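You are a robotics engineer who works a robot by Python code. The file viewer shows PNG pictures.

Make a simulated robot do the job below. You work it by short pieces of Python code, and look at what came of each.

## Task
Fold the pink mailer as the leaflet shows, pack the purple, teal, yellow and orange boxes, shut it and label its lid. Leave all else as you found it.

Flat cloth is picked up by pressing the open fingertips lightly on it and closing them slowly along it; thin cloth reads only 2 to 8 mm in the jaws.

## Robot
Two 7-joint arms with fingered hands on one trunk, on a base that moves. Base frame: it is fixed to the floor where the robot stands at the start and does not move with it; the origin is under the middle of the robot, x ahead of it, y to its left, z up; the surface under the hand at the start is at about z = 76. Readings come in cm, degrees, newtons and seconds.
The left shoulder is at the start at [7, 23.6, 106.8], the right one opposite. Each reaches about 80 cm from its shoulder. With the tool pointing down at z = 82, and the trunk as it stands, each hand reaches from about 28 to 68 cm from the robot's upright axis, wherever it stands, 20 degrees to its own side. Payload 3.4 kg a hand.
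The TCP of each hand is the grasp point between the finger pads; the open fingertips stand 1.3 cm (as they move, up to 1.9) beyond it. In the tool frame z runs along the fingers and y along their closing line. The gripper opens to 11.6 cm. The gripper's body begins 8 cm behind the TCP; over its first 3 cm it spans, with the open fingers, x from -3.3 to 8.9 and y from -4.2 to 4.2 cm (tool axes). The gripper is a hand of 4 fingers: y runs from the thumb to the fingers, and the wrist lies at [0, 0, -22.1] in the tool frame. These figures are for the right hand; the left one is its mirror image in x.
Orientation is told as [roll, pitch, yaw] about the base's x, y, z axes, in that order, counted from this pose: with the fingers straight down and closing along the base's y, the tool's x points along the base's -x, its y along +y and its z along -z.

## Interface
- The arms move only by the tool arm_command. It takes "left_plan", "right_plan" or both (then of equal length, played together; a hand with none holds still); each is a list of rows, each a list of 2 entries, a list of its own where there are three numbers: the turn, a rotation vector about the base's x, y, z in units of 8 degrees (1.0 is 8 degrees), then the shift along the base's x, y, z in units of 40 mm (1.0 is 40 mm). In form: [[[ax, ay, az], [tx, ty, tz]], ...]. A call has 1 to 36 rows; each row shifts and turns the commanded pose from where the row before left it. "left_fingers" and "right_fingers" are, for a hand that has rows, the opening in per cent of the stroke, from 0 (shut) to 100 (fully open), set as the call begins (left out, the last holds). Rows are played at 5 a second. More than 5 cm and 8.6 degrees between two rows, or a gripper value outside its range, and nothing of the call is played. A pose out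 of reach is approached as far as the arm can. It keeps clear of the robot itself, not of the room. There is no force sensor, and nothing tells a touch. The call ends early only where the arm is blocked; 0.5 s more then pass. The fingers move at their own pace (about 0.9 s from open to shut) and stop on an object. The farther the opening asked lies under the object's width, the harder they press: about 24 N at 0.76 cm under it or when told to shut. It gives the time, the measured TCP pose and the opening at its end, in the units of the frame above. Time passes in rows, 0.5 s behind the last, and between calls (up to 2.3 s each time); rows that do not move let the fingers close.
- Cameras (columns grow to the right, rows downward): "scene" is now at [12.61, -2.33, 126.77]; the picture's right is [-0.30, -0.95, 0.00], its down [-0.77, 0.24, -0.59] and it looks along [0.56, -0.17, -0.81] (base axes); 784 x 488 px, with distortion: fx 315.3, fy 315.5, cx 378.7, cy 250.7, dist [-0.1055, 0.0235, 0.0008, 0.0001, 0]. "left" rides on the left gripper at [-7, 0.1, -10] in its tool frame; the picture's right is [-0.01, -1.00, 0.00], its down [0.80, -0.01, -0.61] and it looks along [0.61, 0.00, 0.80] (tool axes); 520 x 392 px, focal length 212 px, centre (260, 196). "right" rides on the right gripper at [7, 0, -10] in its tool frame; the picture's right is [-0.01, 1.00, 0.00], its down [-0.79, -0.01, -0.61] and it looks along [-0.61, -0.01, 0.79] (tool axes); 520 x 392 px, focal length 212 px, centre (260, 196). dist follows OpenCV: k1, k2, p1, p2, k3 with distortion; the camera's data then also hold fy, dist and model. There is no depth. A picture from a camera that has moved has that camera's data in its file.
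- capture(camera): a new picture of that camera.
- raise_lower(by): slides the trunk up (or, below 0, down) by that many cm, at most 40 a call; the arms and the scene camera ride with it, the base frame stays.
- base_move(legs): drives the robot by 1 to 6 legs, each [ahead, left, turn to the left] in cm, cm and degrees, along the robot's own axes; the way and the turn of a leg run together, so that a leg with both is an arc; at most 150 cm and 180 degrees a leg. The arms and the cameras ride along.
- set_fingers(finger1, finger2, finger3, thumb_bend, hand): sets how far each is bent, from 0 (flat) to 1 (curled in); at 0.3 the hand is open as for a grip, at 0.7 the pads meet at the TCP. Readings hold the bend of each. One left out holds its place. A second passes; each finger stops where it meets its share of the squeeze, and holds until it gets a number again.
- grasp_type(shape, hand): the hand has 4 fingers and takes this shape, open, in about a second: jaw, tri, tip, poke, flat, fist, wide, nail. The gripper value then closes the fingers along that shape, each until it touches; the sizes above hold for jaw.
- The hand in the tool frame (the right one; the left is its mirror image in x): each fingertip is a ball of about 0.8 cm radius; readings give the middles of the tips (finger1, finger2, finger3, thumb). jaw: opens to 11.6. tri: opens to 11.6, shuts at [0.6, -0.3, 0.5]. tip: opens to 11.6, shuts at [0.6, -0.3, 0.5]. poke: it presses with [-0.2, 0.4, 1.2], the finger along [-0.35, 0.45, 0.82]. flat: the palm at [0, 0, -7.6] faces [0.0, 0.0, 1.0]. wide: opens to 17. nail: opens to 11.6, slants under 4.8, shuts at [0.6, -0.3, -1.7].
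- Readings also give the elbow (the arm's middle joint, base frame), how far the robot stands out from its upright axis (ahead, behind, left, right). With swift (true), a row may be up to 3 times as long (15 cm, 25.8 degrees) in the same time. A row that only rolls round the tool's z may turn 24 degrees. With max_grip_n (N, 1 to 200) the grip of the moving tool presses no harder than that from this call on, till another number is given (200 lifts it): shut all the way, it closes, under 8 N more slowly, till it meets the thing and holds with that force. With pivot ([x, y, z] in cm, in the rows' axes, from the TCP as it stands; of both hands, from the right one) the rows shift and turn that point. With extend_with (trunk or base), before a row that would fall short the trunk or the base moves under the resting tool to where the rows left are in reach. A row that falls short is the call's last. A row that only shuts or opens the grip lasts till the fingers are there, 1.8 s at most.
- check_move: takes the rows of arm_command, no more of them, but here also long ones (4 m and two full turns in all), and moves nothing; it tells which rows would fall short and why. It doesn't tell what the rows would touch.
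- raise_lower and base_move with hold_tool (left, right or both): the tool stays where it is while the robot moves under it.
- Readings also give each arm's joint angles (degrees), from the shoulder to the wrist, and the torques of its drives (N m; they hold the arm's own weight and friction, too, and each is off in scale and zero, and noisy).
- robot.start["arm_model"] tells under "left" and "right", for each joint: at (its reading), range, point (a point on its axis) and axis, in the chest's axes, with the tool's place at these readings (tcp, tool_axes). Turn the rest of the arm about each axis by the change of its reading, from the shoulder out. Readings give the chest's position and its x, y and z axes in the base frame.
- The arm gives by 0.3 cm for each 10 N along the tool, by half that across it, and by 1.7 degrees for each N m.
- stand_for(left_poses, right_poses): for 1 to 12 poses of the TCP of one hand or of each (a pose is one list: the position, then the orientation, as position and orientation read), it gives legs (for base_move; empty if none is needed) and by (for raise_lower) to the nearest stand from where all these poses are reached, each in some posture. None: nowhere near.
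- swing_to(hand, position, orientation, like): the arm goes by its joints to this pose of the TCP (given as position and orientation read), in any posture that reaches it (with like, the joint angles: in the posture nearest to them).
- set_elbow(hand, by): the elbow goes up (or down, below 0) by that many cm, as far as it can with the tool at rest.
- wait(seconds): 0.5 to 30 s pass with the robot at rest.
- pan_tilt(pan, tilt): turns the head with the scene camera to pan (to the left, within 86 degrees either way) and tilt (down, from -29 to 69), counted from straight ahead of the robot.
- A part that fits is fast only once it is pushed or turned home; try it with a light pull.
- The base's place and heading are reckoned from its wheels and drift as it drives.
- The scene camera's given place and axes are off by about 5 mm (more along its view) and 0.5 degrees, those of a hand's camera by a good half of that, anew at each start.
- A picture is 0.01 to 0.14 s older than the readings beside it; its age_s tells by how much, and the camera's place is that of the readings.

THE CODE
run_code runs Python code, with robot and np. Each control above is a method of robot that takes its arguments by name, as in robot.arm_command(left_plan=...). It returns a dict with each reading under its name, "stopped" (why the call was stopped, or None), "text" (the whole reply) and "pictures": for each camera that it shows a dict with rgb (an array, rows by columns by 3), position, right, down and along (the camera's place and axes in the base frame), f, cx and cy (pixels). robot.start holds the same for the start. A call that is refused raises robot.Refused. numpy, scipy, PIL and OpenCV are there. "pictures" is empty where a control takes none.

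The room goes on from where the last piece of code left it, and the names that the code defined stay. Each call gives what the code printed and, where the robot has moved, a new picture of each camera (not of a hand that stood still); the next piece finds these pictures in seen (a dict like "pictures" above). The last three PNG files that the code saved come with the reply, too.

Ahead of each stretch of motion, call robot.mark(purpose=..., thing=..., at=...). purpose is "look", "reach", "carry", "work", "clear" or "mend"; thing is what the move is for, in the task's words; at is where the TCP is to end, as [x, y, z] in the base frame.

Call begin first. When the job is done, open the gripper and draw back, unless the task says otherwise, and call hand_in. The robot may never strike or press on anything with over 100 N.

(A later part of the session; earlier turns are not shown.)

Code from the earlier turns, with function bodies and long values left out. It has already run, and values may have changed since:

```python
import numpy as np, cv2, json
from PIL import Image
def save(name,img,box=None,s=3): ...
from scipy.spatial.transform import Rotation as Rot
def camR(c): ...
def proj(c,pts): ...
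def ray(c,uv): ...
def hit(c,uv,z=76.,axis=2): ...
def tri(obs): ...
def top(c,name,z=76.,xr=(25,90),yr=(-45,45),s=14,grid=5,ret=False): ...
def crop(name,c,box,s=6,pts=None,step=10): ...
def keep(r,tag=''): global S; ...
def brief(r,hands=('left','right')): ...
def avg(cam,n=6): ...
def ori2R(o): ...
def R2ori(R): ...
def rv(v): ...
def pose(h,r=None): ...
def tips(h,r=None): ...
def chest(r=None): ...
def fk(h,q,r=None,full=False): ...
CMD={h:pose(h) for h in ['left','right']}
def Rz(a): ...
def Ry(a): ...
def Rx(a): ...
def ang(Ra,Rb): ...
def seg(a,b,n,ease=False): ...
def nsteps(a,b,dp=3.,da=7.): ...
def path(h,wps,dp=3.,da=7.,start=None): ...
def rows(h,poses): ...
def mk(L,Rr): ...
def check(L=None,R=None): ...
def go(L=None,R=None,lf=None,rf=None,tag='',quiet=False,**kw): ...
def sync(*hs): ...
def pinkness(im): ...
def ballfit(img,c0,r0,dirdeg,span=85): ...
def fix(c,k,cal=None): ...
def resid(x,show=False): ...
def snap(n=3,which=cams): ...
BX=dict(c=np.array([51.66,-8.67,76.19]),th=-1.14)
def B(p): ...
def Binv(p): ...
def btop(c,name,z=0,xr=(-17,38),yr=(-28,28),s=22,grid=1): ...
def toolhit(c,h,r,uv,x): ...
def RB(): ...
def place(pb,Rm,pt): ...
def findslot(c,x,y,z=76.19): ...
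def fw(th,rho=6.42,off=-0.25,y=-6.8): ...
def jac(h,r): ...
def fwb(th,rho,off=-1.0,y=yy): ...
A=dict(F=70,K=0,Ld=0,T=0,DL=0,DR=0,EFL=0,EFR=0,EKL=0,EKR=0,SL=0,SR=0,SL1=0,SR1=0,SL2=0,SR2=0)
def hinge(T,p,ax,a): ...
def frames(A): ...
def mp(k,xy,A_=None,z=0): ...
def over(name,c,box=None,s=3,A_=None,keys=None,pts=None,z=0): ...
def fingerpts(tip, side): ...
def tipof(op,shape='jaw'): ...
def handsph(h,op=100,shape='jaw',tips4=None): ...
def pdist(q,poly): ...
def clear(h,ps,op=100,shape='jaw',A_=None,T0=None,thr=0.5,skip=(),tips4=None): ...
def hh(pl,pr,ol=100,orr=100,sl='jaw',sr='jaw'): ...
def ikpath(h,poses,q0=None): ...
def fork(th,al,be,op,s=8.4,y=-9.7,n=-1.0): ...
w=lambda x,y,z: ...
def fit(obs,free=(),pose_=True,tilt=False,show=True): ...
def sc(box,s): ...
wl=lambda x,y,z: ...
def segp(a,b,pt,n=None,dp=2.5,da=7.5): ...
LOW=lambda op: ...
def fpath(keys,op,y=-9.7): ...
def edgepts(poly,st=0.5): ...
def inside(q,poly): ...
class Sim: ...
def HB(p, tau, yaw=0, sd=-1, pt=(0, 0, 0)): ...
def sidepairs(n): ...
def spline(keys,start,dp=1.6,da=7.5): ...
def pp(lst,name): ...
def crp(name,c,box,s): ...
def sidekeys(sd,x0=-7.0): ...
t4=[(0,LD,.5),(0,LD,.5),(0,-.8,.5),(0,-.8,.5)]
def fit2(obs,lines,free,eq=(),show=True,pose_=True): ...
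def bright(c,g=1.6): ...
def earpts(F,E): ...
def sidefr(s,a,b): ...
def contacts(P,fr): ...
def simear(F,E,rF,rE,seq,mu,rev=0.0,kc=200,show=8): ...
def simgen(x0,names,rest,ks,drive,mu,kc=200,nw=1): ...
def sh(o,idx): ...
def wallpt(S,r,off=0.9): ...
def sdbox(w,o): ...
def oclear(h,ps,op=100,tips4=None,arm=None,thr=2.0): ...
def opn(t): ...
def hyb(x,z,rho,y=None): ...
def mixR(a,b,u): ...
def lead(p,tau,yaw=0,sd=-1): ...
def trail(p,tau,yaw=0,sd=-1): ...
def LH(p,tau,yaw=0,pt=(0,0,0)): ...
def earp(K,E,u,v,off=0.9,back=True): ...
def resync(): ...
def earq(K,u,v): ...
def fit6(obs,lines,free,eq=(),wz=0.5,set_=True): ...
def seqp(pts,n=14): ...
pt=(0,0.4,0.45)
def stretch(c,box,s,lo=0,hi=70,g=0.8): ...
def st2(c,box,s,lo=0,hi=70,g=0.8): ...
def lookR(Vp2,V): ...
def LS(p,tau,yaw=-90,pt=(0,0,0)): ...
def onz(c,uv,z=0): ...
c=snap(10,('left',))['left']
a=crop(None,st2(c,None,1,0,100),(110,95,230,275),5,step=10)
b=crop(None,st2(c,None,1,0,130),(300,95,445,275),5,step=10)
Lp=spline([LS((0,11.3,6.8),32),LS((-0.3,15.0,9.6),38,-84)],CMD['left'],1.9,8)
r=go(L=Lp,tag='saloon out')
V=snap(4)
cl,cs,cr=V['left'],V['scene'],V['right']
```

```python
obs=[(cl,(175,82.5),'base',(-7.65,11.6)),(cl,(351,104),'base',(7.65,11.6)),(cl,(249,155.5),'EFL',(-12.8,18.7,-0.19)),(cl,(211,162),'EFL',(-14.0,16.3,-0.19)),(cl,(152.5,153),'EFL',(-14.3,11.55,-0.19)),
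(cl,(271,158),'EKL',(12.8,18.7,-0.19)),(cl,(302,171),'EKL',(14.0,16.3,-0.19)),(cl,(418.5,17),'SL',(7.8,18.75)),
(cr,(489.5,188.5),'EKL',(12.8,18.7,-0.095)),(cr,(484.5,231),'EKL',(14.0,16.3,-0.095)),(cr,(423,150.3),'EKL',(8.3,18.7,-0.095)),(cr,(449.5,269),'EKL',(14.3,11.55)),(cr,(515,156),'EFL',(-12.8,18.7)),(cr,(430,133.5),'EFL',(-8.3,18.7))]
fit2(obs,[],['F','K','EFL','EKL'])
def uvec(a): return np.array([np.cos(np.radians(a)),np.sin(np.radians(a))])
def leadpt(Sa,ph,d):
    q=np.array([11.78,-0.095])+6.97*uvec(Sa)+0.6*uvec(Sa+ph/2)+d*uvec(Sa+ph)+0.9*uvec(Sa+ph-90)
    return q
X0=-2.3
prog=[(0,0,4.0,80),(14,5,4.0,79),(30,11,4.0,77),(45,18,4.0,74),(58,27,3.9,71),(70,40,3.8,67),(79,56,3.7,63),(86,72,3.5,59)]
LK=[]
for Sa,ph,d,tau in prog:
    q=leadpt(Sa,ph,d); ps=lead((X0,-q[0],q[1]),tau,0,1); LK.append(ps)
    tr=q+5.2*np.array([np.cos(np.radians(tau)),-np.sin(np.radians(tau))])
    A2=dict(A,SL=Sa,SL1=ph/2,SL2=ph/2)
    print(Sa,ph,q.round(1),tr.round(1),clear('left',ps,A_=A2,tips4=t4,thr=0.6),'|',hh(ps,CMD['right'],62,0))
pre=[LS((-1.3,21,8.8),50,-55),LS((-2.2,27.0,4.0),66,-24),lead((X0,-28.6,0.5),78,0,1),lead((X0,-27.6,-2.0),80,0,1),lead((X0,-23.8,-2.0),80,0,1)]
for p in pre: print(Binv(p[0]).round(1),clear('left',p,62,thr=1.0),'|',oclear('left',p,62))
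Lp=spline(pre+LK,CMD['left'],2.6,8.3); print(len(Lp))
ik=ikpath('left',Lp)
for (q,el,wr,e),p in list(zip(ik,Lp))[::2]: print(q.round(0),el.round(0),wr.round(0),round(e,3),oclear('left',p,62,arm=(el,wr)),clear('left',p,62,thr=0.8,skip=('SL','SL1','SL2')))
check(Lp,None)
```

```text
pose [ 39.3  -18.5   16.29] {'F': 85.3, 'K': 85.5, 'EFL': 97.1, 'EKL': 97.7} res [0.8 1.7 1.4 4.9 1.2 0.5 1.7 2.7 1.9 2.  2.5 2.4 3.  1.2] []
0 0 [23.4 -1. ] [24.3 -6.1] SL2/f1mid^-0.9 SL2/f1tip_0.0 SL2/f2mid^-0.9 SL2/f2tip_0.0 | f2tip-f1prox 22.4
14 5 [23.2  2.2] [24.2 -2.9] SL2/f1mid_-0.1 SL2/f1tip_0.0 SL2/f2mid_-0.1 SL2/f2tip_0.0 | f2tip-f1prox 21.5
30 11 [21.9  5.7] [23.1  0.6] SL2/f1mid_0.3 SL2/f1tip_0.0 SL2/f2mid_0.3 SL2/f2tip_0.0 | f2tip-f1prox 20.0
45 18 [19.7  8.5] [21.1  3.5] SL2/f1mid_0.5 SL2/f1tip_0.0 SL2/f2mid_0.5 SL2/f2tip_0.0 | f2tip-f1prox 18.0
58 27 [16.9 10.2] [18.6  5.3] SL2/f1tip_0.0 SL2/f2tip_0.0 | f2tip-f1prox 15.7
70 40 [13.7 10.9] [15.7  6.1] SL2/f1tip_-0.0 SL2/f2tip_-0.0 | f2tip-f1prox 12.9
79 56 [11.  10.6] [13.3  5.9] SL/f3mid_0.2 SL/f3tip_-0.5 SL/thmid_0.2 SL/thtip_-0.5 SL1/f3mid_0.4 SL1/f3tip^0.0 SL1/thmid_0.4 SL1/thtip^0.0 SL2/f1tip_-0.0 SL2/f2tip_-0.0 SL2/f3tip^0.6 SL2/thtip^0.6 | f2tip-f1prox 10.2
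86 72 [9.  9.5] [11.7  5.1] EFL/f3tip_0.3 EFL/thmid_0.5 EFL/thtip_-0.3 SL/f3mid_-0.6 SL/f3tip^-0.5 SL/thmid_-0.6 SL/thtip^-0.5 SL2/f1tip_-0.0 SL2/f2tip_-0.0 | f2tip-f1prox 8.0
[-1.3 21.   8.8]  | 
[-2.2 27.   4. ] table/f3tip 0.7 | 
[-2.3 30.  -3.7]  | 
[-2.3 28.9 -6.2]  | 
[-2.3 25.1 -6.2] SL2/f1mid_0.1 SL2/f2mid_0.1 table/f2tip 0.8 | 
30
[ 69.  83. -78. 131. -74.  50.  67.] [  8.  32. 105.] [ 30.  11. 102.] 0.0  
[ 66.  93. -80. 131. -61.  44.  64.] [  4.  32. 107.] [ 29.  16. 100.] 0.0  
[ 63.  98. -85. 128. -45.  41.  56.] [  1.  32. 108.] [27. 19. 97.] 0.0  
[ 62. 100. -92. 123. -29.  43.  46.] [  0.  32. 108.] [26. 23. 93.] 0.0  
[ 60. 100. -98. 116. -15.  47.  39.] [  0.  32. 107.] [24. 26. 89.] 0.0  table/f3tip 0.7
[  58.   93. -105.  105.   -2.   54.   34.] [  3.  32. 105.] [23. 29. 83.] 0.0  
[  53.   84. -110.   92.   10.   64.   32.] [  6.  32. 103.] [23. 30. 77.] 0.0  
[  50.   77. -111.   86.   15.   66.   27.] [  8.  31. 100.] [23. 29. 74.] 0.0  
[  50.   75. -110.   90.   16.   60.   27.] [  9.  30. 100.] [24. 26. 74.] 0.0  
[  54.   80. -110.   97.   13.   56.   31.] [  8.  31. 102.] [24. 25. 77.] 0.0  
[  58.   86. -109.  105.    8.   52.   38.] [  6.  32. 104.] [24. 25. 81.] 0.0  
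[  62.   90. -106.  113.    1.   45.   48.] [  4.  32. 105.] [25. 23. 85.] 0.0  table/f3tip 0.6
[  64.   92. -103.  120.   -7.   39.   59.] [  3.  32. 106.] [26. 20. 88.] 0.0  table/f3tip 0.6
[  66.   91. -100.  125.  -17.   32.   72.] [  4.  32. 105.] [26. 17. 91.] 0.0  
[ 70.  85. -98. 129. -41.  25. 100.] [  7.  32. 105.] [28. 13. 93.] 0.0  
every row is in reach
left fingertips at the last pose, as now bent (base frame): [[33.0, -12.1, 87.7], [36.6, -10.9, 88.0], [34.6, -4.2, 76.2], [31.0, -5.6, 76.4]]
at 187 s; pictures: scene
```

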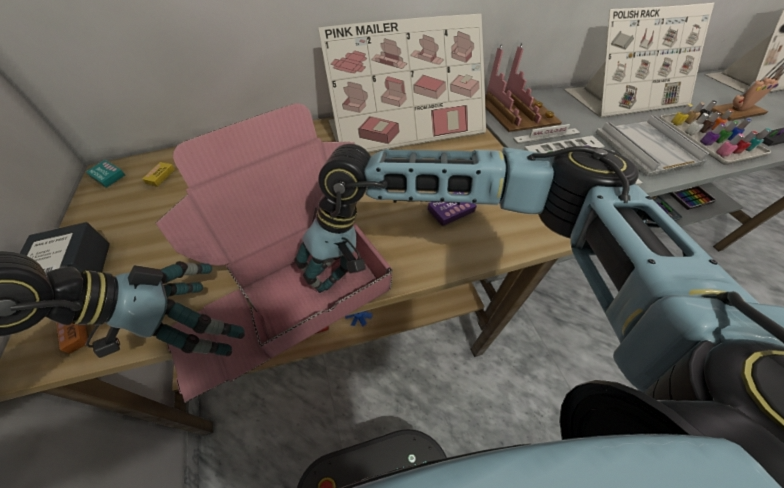

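```python
from scipy.interpolate import PchipInterpolator, CubicSpline
from scipy.spatial.transform import RotationSpline
def smooth(keys,start,dp=2.6,da=7.8,n=None,ease=0.35,pt=(0,0,0),pchip=True):
    K=[start]+list(keys); pt=np.array(pt,float); P_=np.array([k[0]+k[1]@pt for k in K])
    s=np.r_[0,np.cumsum([max(np.linalg.norm(b[0]-a[0])/dp,ang(a[1],b[1])/da,0.3) for a,b in zip(K[:-1],K[1:])])]
    f=(PchipInterpolator if pchip else CubicSpline)(s,P_); g=RotationSpline(s,Rot.from_matrix([k[1] for k in K]))
    n0=n or int(np.ceil(s[-1]))
    for n_ in range(n0,n0+(1 if n else 12)):
        t=np.arange(1,n_+1)/n_; e=min(ease,1.5/max(n_,1)+0.05)
        # trapezoid speed profile
        tt=np.linspace(0,1,400); v=np.minimum(1,0.35+0.65*np.minimum(tt,1-tt)/e); u=np.interp(t,tt,np.cumsum(v)/v.sum()); u[-1]=1
        Rs=g(u*s[-1]).as_matrix(); out=[(p-R_@pt,R_) for p,R_ in zip(f(u*s[-1]),Rs)]; out[-1]=K[-1]
        o=[start]+out
        if max(np.linalg.norm(b[0]-a[0]) for a,b in zip(o[:-1],o[1:]))<4.9 and max(ang(a[1],b[1]) for a,b in zip(o[:-1],o[1:]))<8.5: return out
    raise ValueError('rows too long')
BX['c']=np.array([39.2,-18.5,76.24]); BX['th']=15.9
X0=-2.8
pre=[LS((-1.5,21,8.3),50,-57),LS((-2.6,27.3,2.6),66,-24),lead((X0,-28.3,0.2),77,0,1),lead((X0,-27.0,-2.1),80,0,1),lead((X0,-23.8,-2.1),80,0,1)]
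Lp=smooth(pre,CMD['left'],2.8,8.0); print(len(Lp))
for p in Lp: print(Binv(p[0]).round(1),clear('left',p,tips4=t4,thr=1.0))
```

```text
18
[-0.5 15.8  9.6] 
[-0.7 16.9  9.5] 
[-1.  18.2  9.2] 
[-1.2 19.5  8.8] 
[-1.5 20.8  8.4] 
[-1.7 22.   7.8] 
[-1.9 23.3  7. ] 
[-2.2 24.5  6. ] 
[-2.4 25.7  4.8] 
[-2.5 26.7  3.5] 
[-2.6 27.6  2.2] SL2/thtip^0.7
[-2.7 28.4  0.7] 
[-2.8 29.2 -1. ] 
[-2.8 29.7 -2.8] 
[-2.8 29.6 -4.8] 
[-2.8 28.  -6.3] 
[-2.8 26.4 -6.3] SL2/f1mid_0.7 SL2/f2mid_0.7
[-2.8 25.1 -6.3] SL2/f1mid_0.2 SL2/f2mid_0.2
at 187 s; pictures: none, as the robot has not moved
```

```python
pre[1]=LS((-2.6,27.9,2.6),66,-24); pre[2]=lead((X0,-28.6,0.2),77,0,1)
Lp=smooth(pre,CMD['left'],2.8,8.0)
robot.mark(purpose='reach',thing='pink mailer: left side panel',at=[float(v) for v in Lp[-1][0].round(1)])
r=keep(robot.set_fingers(finger1=0.45,finger2=0.45,finger3=0.7,thumb_bend=0.7,hand='left'),'setf L')
print(r['left_fingertips'])
r=go(L=Lp,tag='under panel')
print(r['left_fingertips'],Binv(tips('left')).round(2))
V=snap(4)
over('a.png',bright(V['left'],0.7),None,2)
over('b.png',bright(V['scene'],0.7),(60,200,400,480),3)
```

```text
[[-1.89, 5.1, 0.54], [1.91, 5.18, 0.62], [1.85, -1.86, 0.7], [-1.83, -0.82, 0.46]]
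left p [29.49  5.   69.78] ori [80.4, -0.1, -164.0] err [-0.15  0.17 -0.11] [-0.4 -0.   0.1] open 3.77 elb [9.35, 30.33, 99.95] q [52.2, 75.3, -113.5, 90.6, 16.7, 60.3, 25.3]
right p [ 40.33 -19.99  77.58] ori [20.3, -0.3, 15.6] err [-0.01  0.08  0.64] [ 0.4 -0.2 -0.1] open 0.01 elb [27.13, -53.54, 101.53] q [77.7, 29.8, -89.5, 94.2, -87.3, 69.9, 136.2]
[[-1.91, 4.52, 0.47], [1.89, 4.43, 0.49], [1.91, -0.89, 0.46], [-1.83, -0.82, 0.46]] [[-4.8  24.04 -2.08]
 [-1.   24.04 -2.18]
 [-0.99 24.96 -7.42]
 [-4.73 24.94 -7.34]]
at 193 s; pictures: scene, left, a.png, b.png
```

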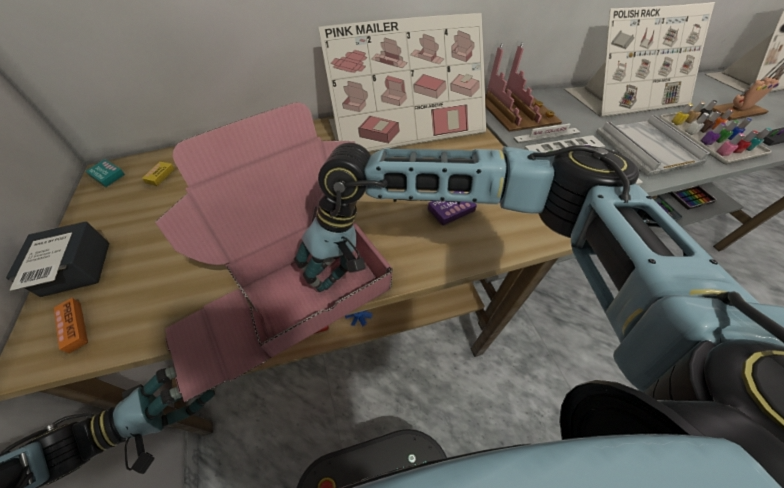

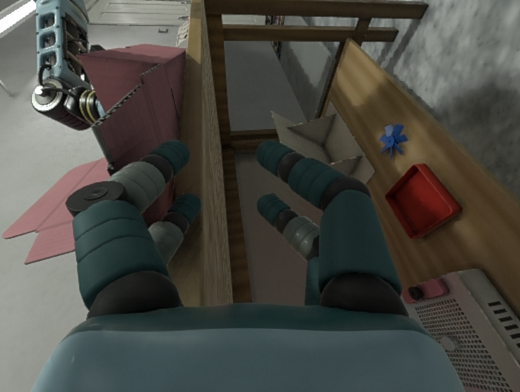

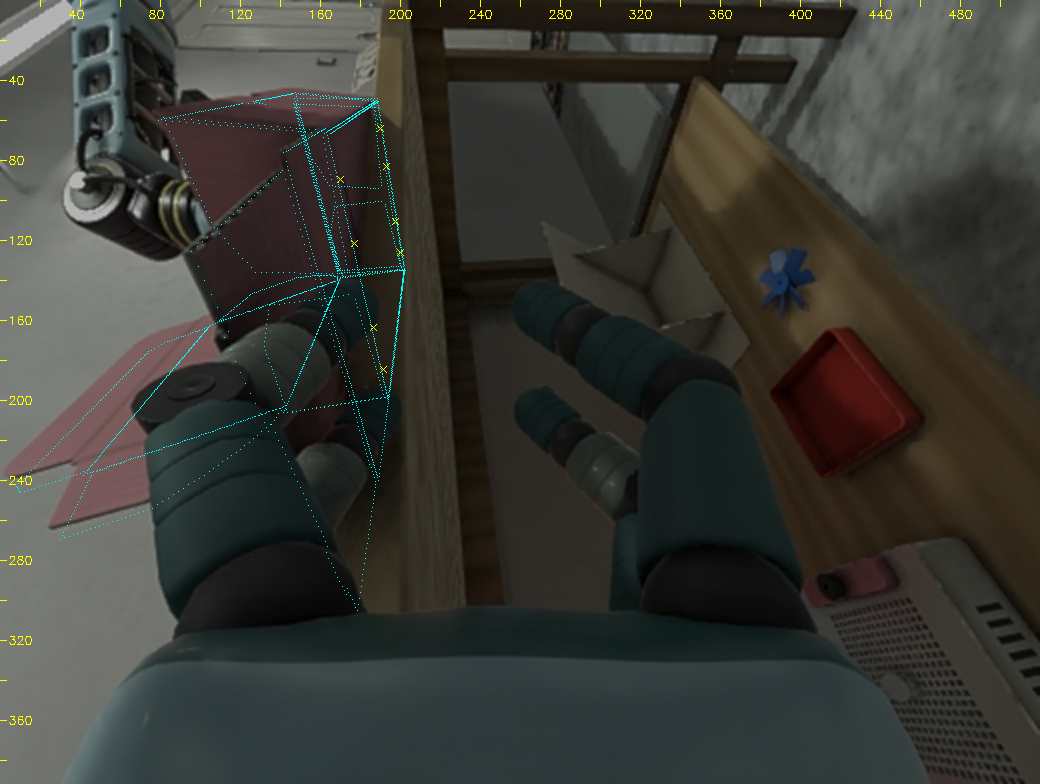

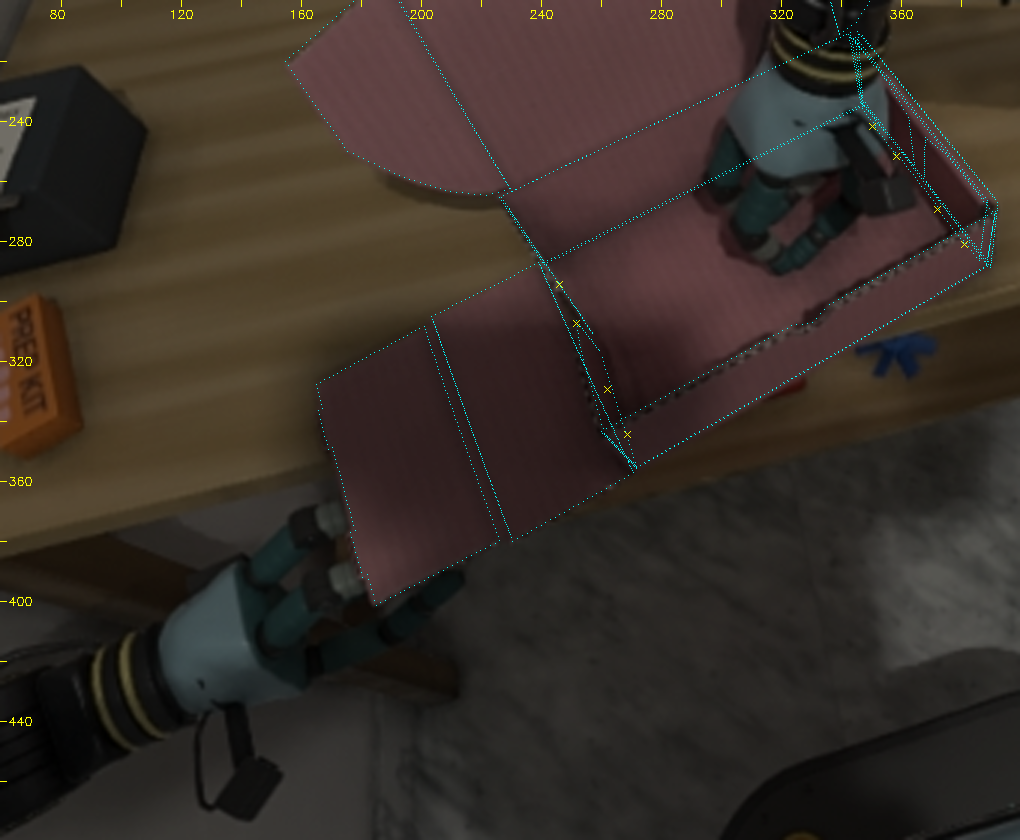

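```python
LK=[]
for Sa,ph,d,tau in prog[1:6]:
    q=leadpt(Sa,ph,d+0.15); LK.append(lead((X0+0.3*Sa/70,-q[0],q[1]),tau,0,1))
Lp=smooth(LK,CMD['left'],1.5,5,pchip=False); print(len(Lp))
robot.mark(purpose='work',thing='pink mailer: raise the left side wall',at=[float(v) for v in Lp[-1][0].round(1)])
r=go(L=Lp,tag='raise SL')
print(r['left_fingertips'],Binv(tips('left')).round(2))
V=snap(4); A.update(SL=70,SL1=20,SL2=20)
over('a.png',bright(V['left'],0.7),None,2)
over('b.png',bright(V['scene'],0.7),(170,180,440,400),4)
over('c.png',bright(V['right'],0.7),None,2)
```

```text
13
left p [32.32 -3.95 83.36] ori [67.3, -0.2, -163.9] err [-0.14  0.   -0.1 ] [-0.3  0.1  0.2] open 3.83 elb [4.76, 32.02, 105.28] q [64.8, 90.1, -96.1, 128.0, -24.0, 28.9, 80.9]
right p [ 40.34 -19.98  77.58] ori [20.3, -0.3, 15.6] err [-0.    0.09  0.64] [ 0.4 -0.2 -0.1] open 0.01 elb [27.13, -53.54, 101.53] q [77.7, 29.8, -89.5, 94.2, -87.3, 69.9, 136.1]
[[-1.91, 4.52, 0.47], [1.91, 4.46, 0.4], [1.91, -0.89, 0.46], [-1.83, -0.82, 0.46]] [[-4.52 13.69 11.12]
 [-0.7  13.79 11.07]
 [-0.72 15.8   6.11]
 [-4.46 15.76  6.19]]
at 197 s; pictures: scene, left, a.png, b.png, c.png
```

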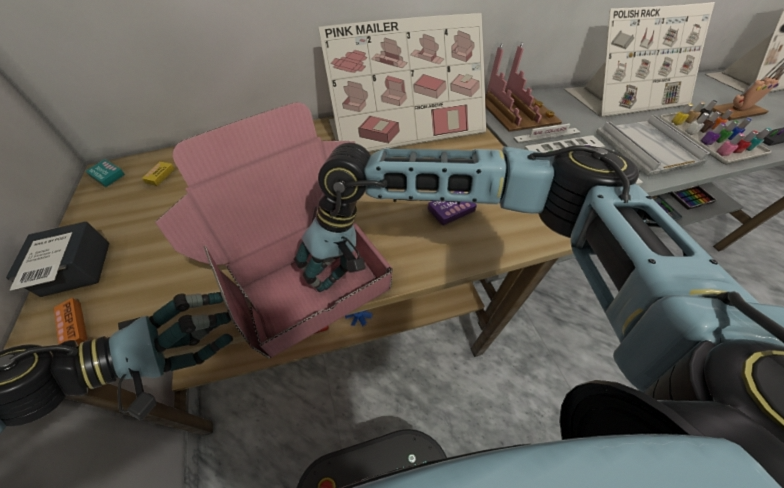

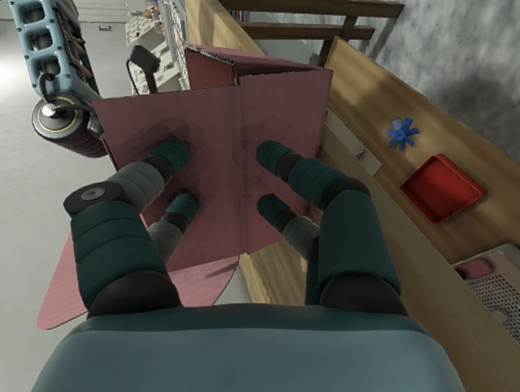

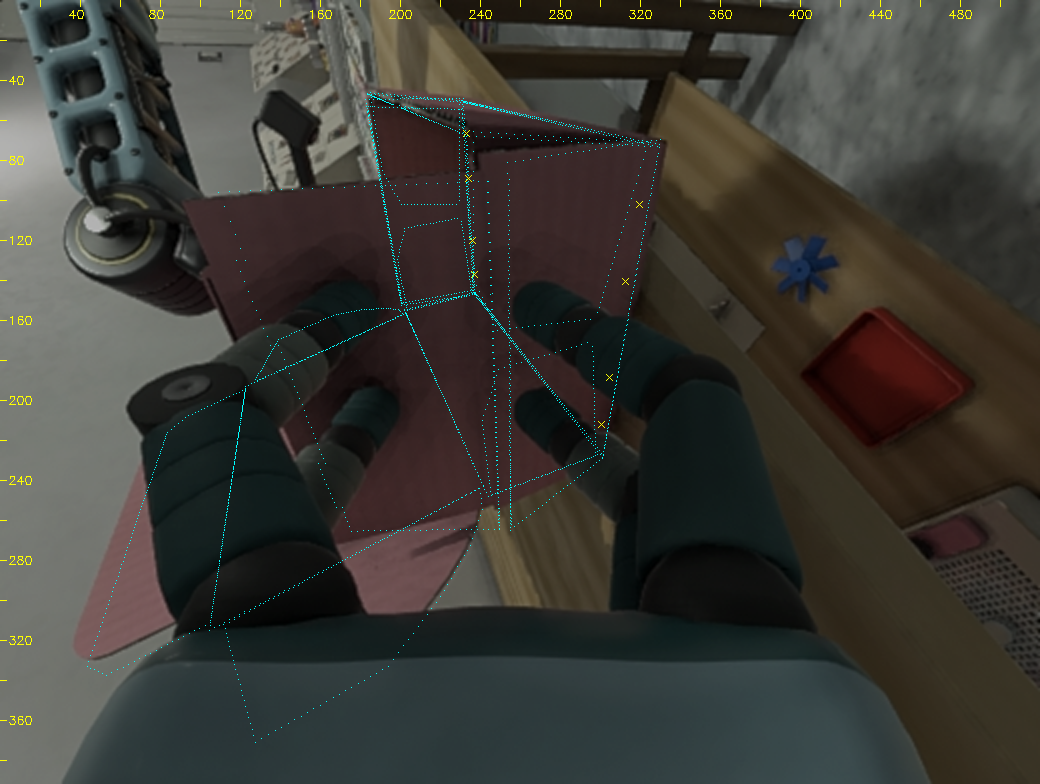

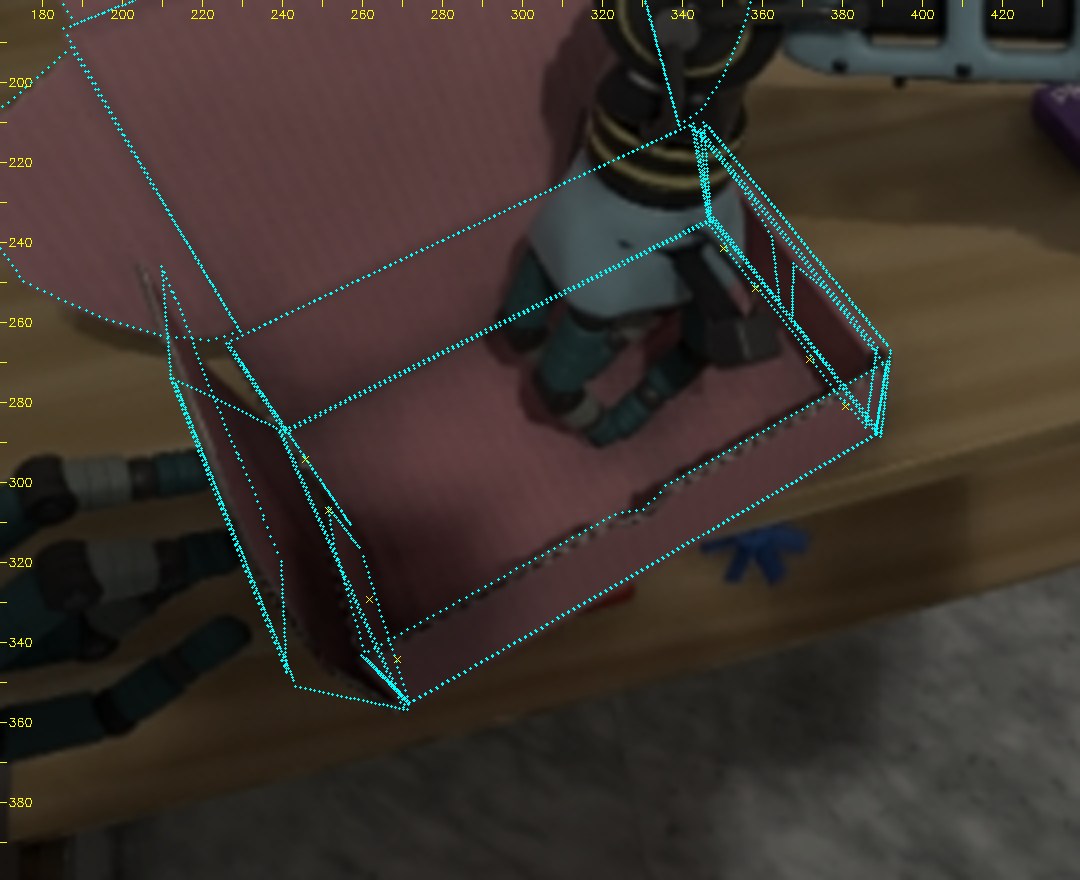

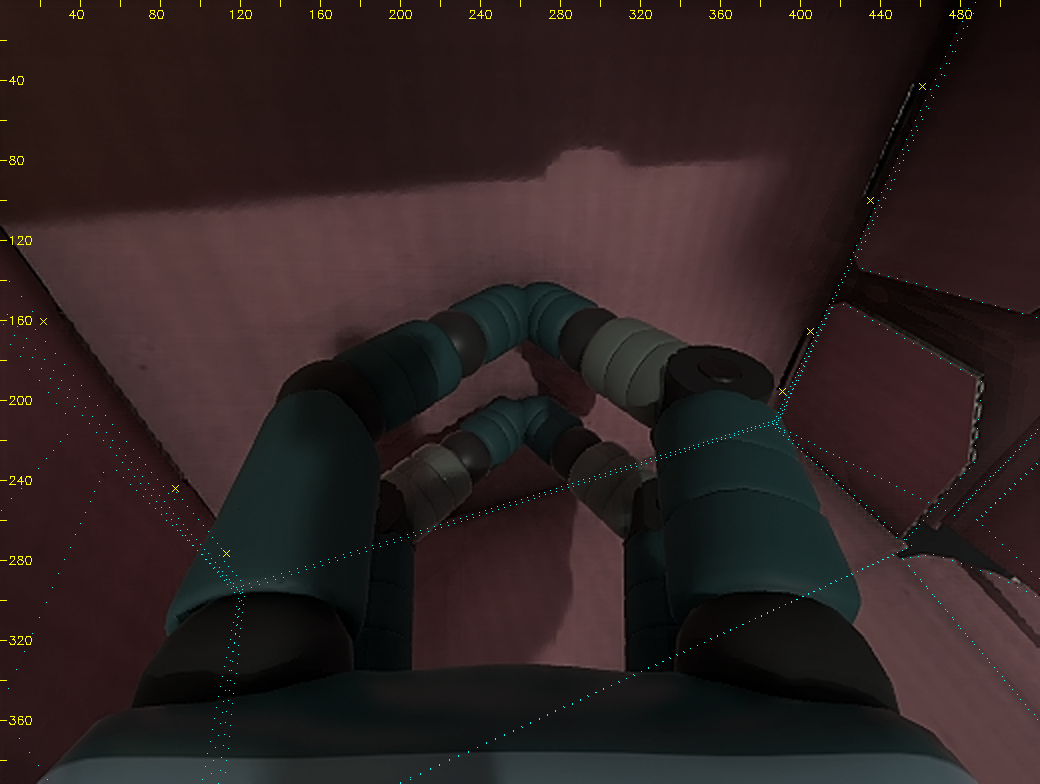

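```python
X1=-2.4
LK=[lead((X1,-12.6,12.0),65,0,1),lead((X1,-10.9,11.6),62,0,1),lead((X1,-9.9,10.8),57,0,1),trail((X1,-12.75,5.8),50,0,1),trail((X1,-12.72,5.5),40,0,1)]
Lp=smooth(LK,CMD['left'],1.0,4.0,pchip=False); print(len(Lp))
tr_=(CMD['right'][0]+np.array([0,0,-0.3]),CMD['right'][1]); Rr=seg(CMD['right'],tr_,2); Rr+=[tr_]*(len(Lp)-2)
print([hh(p,tr_,62,0) for p in Lp[-1:]])
robot.mark(purpose='work',thing='pink mailer: fold the left inner wall over the ears',at=[float(v) for v in Lp[-1][0].round(1)])
r=go(L=Lp,R=Rr,tag='fold SL2')
print(r['left_fingertips'],Binv(tips('left')).round(2))
V=snap(4); A.update(SL=90,SL1=37,SL2=37)
over('a.png',bright(V['left'],0.7),None,2)
over('b.png',bright(V['scene'],0.7),(170,180,440,400),4)
over('c.png',bright(V['right'],0.7),None,2)
```

```text
9
['f2tip-f1prox 7.6']
left p [33.29 -7.27 82.73] ori [40.2, 0.1, -164.0] err [-0.2  -0.07  0.09] [-0.2 -0.2  0.1] open 3.65 elb [11.85, 30.59, 105.55] q [81.8, 76.0, -97.4, 133.6, -87.4, 42.1, 157.1]
right p [ 40.44 -20.03  77.46] ori [20.4, -0.2, 15.6] err [0.1  0.04 0.82] [ 0.4 -0.1 -0.1] open 0.01 elb [26.72, -53.47, 101.66] q [77.4, 29.7, -89.6, 93.7, -87.3, 69.7, 135.7]
[[-1.84, 4.39, 0.41], [1.89, 4.35, 0.28], [1.91, -0.89, 0.46], [-1.83, -0.82, 0.46]] [[-4.45  8.8   9.01]
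 [-0.72  8.92  9.09]
 [-0.7  12.81  5.57]
 [-4.44 12.75  5.61]]
at 200 s; pictures: scene, left, a.png, b.png, c.png
```

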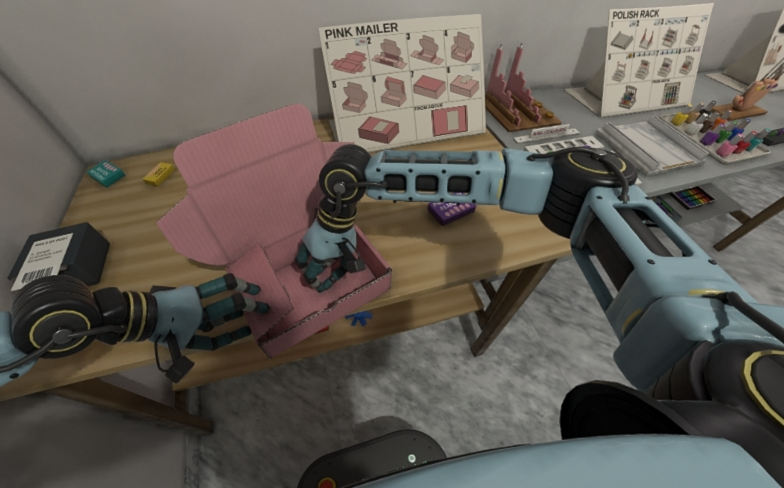

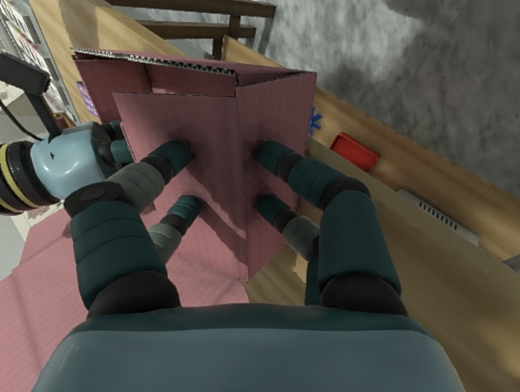

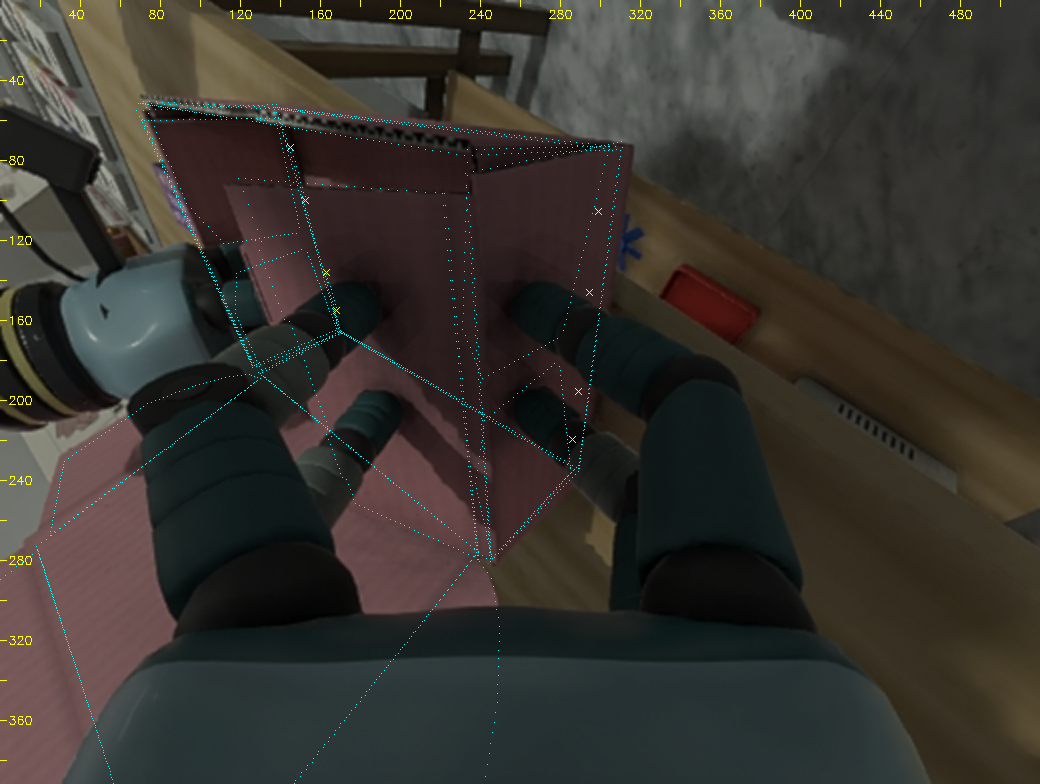

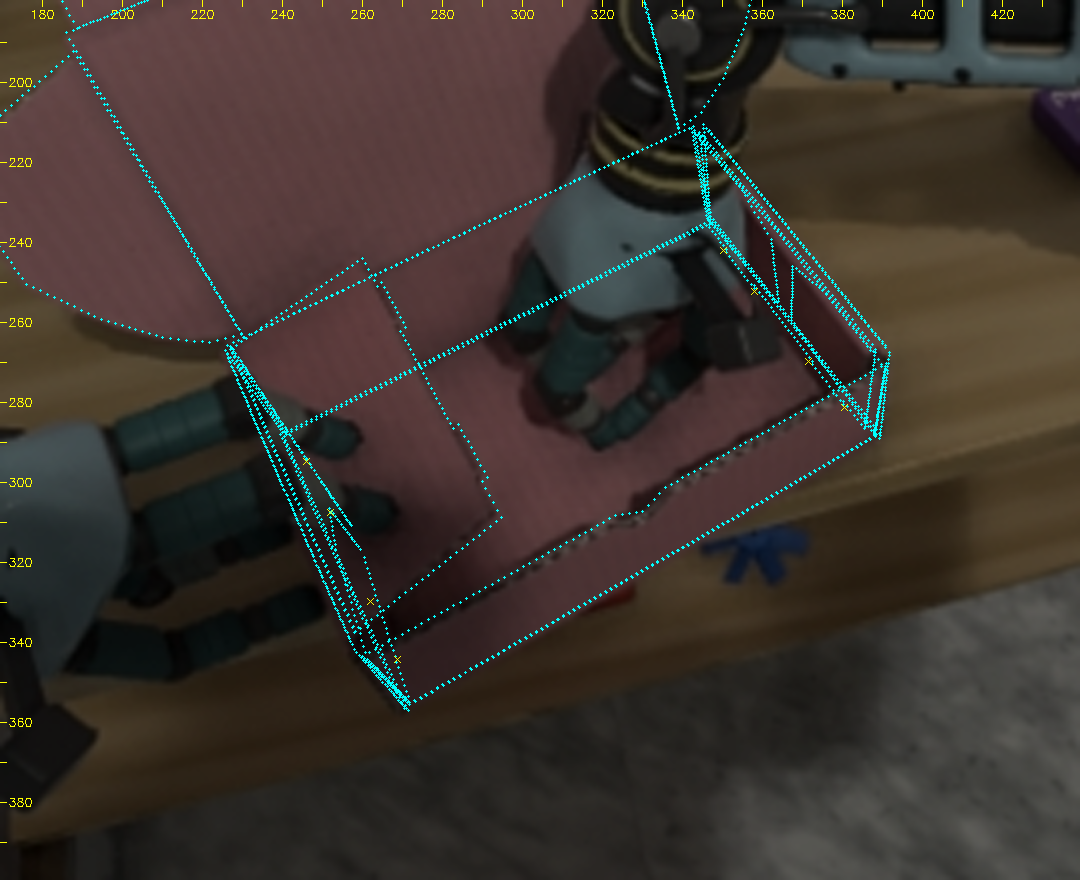

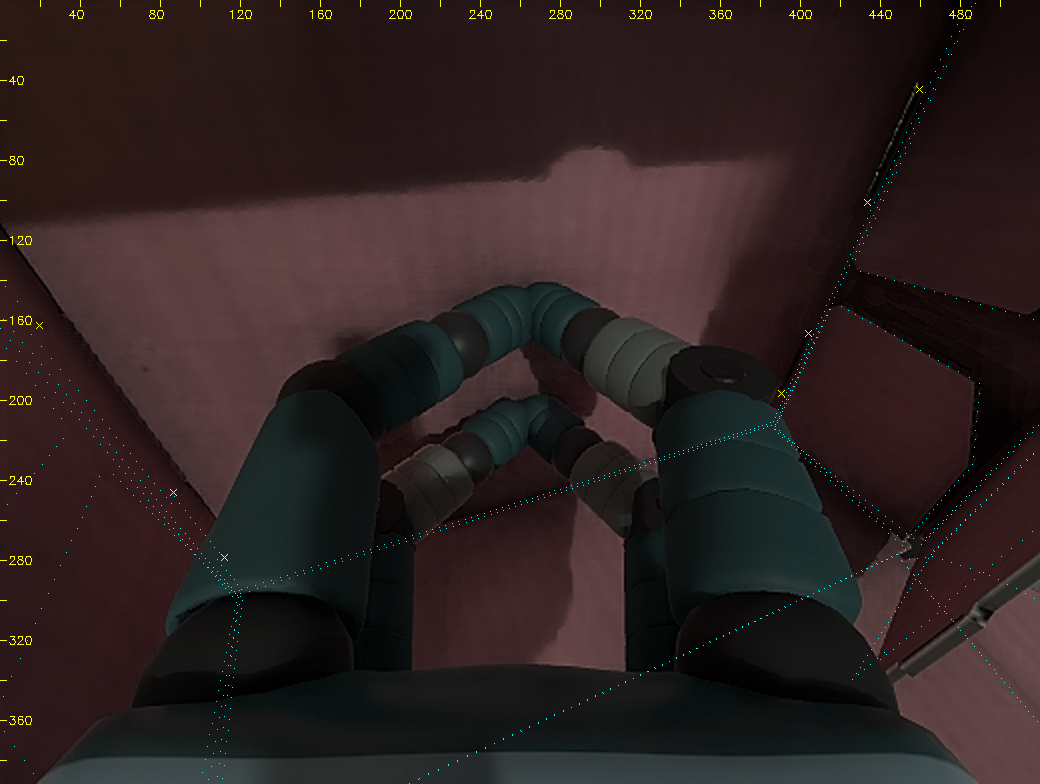

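```python
print(robot.start['arm_model']['left'] if False else '')
for yw in (0,-5,-9):
    ks=[trail((X1,-12.72,5.0),28,yw*0.5,1),trail((X1,-12.68,4.1),19,yw*0.8,1),trail((X1,-12.65,3.1),14,yw,1),HB((X1,-11.5,2.9),0,yw,1,pt),HB((X1,-11.5,2.7),-12,yw,1,pt)]
    Lp=spline(ks,CMD['left'],1.0,4.5)
    ik=ikpath('left',Lp); print(yw,[q[0].round(0).tolist() for q in ik[::4]],ik[-1][0].round(0))
    print(robot.check_move(**mk(Lp,None))['text'][:420]); print(hh(Lp[-1],CMD['right'],4,0))
```

```text
0 [[83.0, 72.0, -97.0, 132.0, -90.0, 47.0, 162.0], [88.0, 59.0, -98.0, 128.0, -95.0, 64.0, 175.0], [90.0, 48.0, -100.0, 123.0, -95.0, 74.0, 181.0], [92.0, 35.0, -103.0, 114.0, -92.0, 87.0, 185.0]] [  93.   31. -103.  111.  -91.   90.  186.]
every row is in reach
left fingertips at the last pose, as now bent (base frame): [[32.9, -12.4, 78.2], [36.6, -11.4, 78.3], [35.1, -6.3, 79.2], [31.5, -7.5, 79.1]]
f2prox-f1prox 5.5
-5 [[83.0, 72.0, -97.0, 132.0, -89.0, 47.0, 160.0], [88.0, 61.0, -98.0, 128.0, -93.0, 61.0, 169.0], [90.0, 51.0, -100.0, 124.0, -95.0, 71.0, 174.0], [92.0, 38.0, -102.0, 116.0, -93.0, 83.0, 179.0]] [  93.   31. -104.  112.  -92.   90.  181.]
every row is in reach
left fingertips at the last pose, as now bent (base frame): [[32.5, -12.3, 78.1], [36.3, -11.6, 78.2], [35.3, -6.5, 79.1], [31.6, -7.3, 79.1]]
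f2prox-f1prox 5.3
-9 [[83.0, 72.0, -97.0, 132.0, -88.0, 47.0, 159.0], [88.0, 61.0, -98.0, 127.0, -91.0, 62.0, 165.0], [90.0, 51.0, -100.0, 123.0, -94.0, 71.0, 169.0], [93.0, 38.0, -103.0, 117.0, -93.0, 83.0, 176.0]] [  93.   31. -104.  112.  -92.   89.  178.]
every row is in reach
left fingertips at the last pose, as now bent (base frame): [[32.2, -12.2, 78.1], [36.0, -11.8, 78.3], [35.4, -6.6, 79.1], [31.6, -7.1, 79.1]]
f2prox-f1prox 5.2
at 200 s; pictures: scene
```

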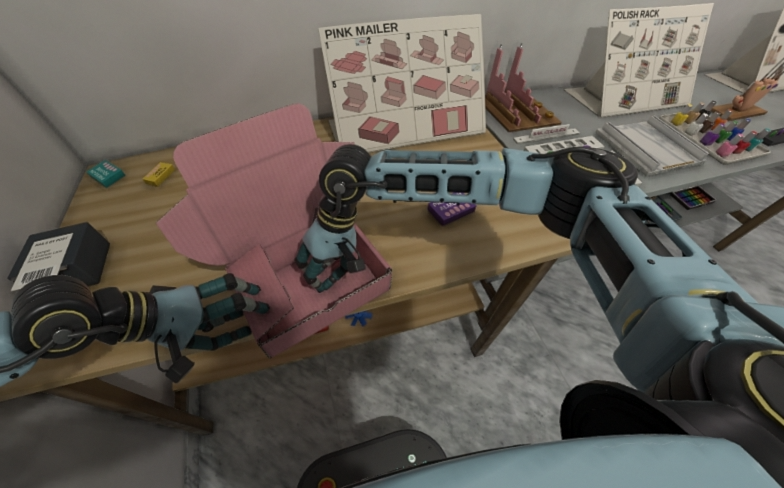

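```python
ks=[trail((X1,-12.8,5.0),28,-1.5,1),trail((X1,-12.78,4.1),19,-2.5,1),trail((X1,-12.76,3.0),14,-3,1)]
Lp=smooth(ks,CMD['left'],0.8,4.0,pchip=False); print(len(Lp))
robot.mark(purpose='work',thing='pink mailer: roll the left inner wall in',at=[float(v) for v in Lp[-1][0].round(1)])
r=go(L=Lp,tag='roll L')
print(r['left_fingertips'],Binv(tips('left')).round(2))
V=snap(4); A.update(SL=90,SL1=68,SL2=68)
over('a.png',bright(V['left'],0.7),None,2)
over('b.png',bright(V['scene'],0.7),(170,180,440,400),4)
over('c.png',bright(V['right'],0.7),None,2)
```

```text
7
left p [33.42 -7.65 79.97] ori [14.3, 0.3, -166.8] err [-0.12 -0.13  0.05] [-0.2 -0.4  0.3] open 3.68 elb [18.86, 24.95, 98.63] q [60.4, 53.6, -69.7, 127.0, -104.6, 82.6, 172.6]
right p [ 40.44 -20.03  77.46] ori [20.4, -0.2, 15.6] err [0.1  0.04 0.82] [ 0.4 -0.1 -0.1] open 0.01 elb [26.87, -53.45, 101.4] q [77.5, 29.7, -89.5, 93.8, -87.2, 69.8, 135.8]
[[-1.88, 4.39, 0.59], [1.91, 4.31, 0.6], [1.93, -0.76, 0.49], [-1.83, -0.82, 0.46]] [[-4.67  7.71  4.23]
 [-0.88  7.61  4.22]
 [-0.63 12.54  3.08]
 [-4.38 12.78  3.07]]
at 203 s; pictures: scene, left, a.png, b.png, c.png
```

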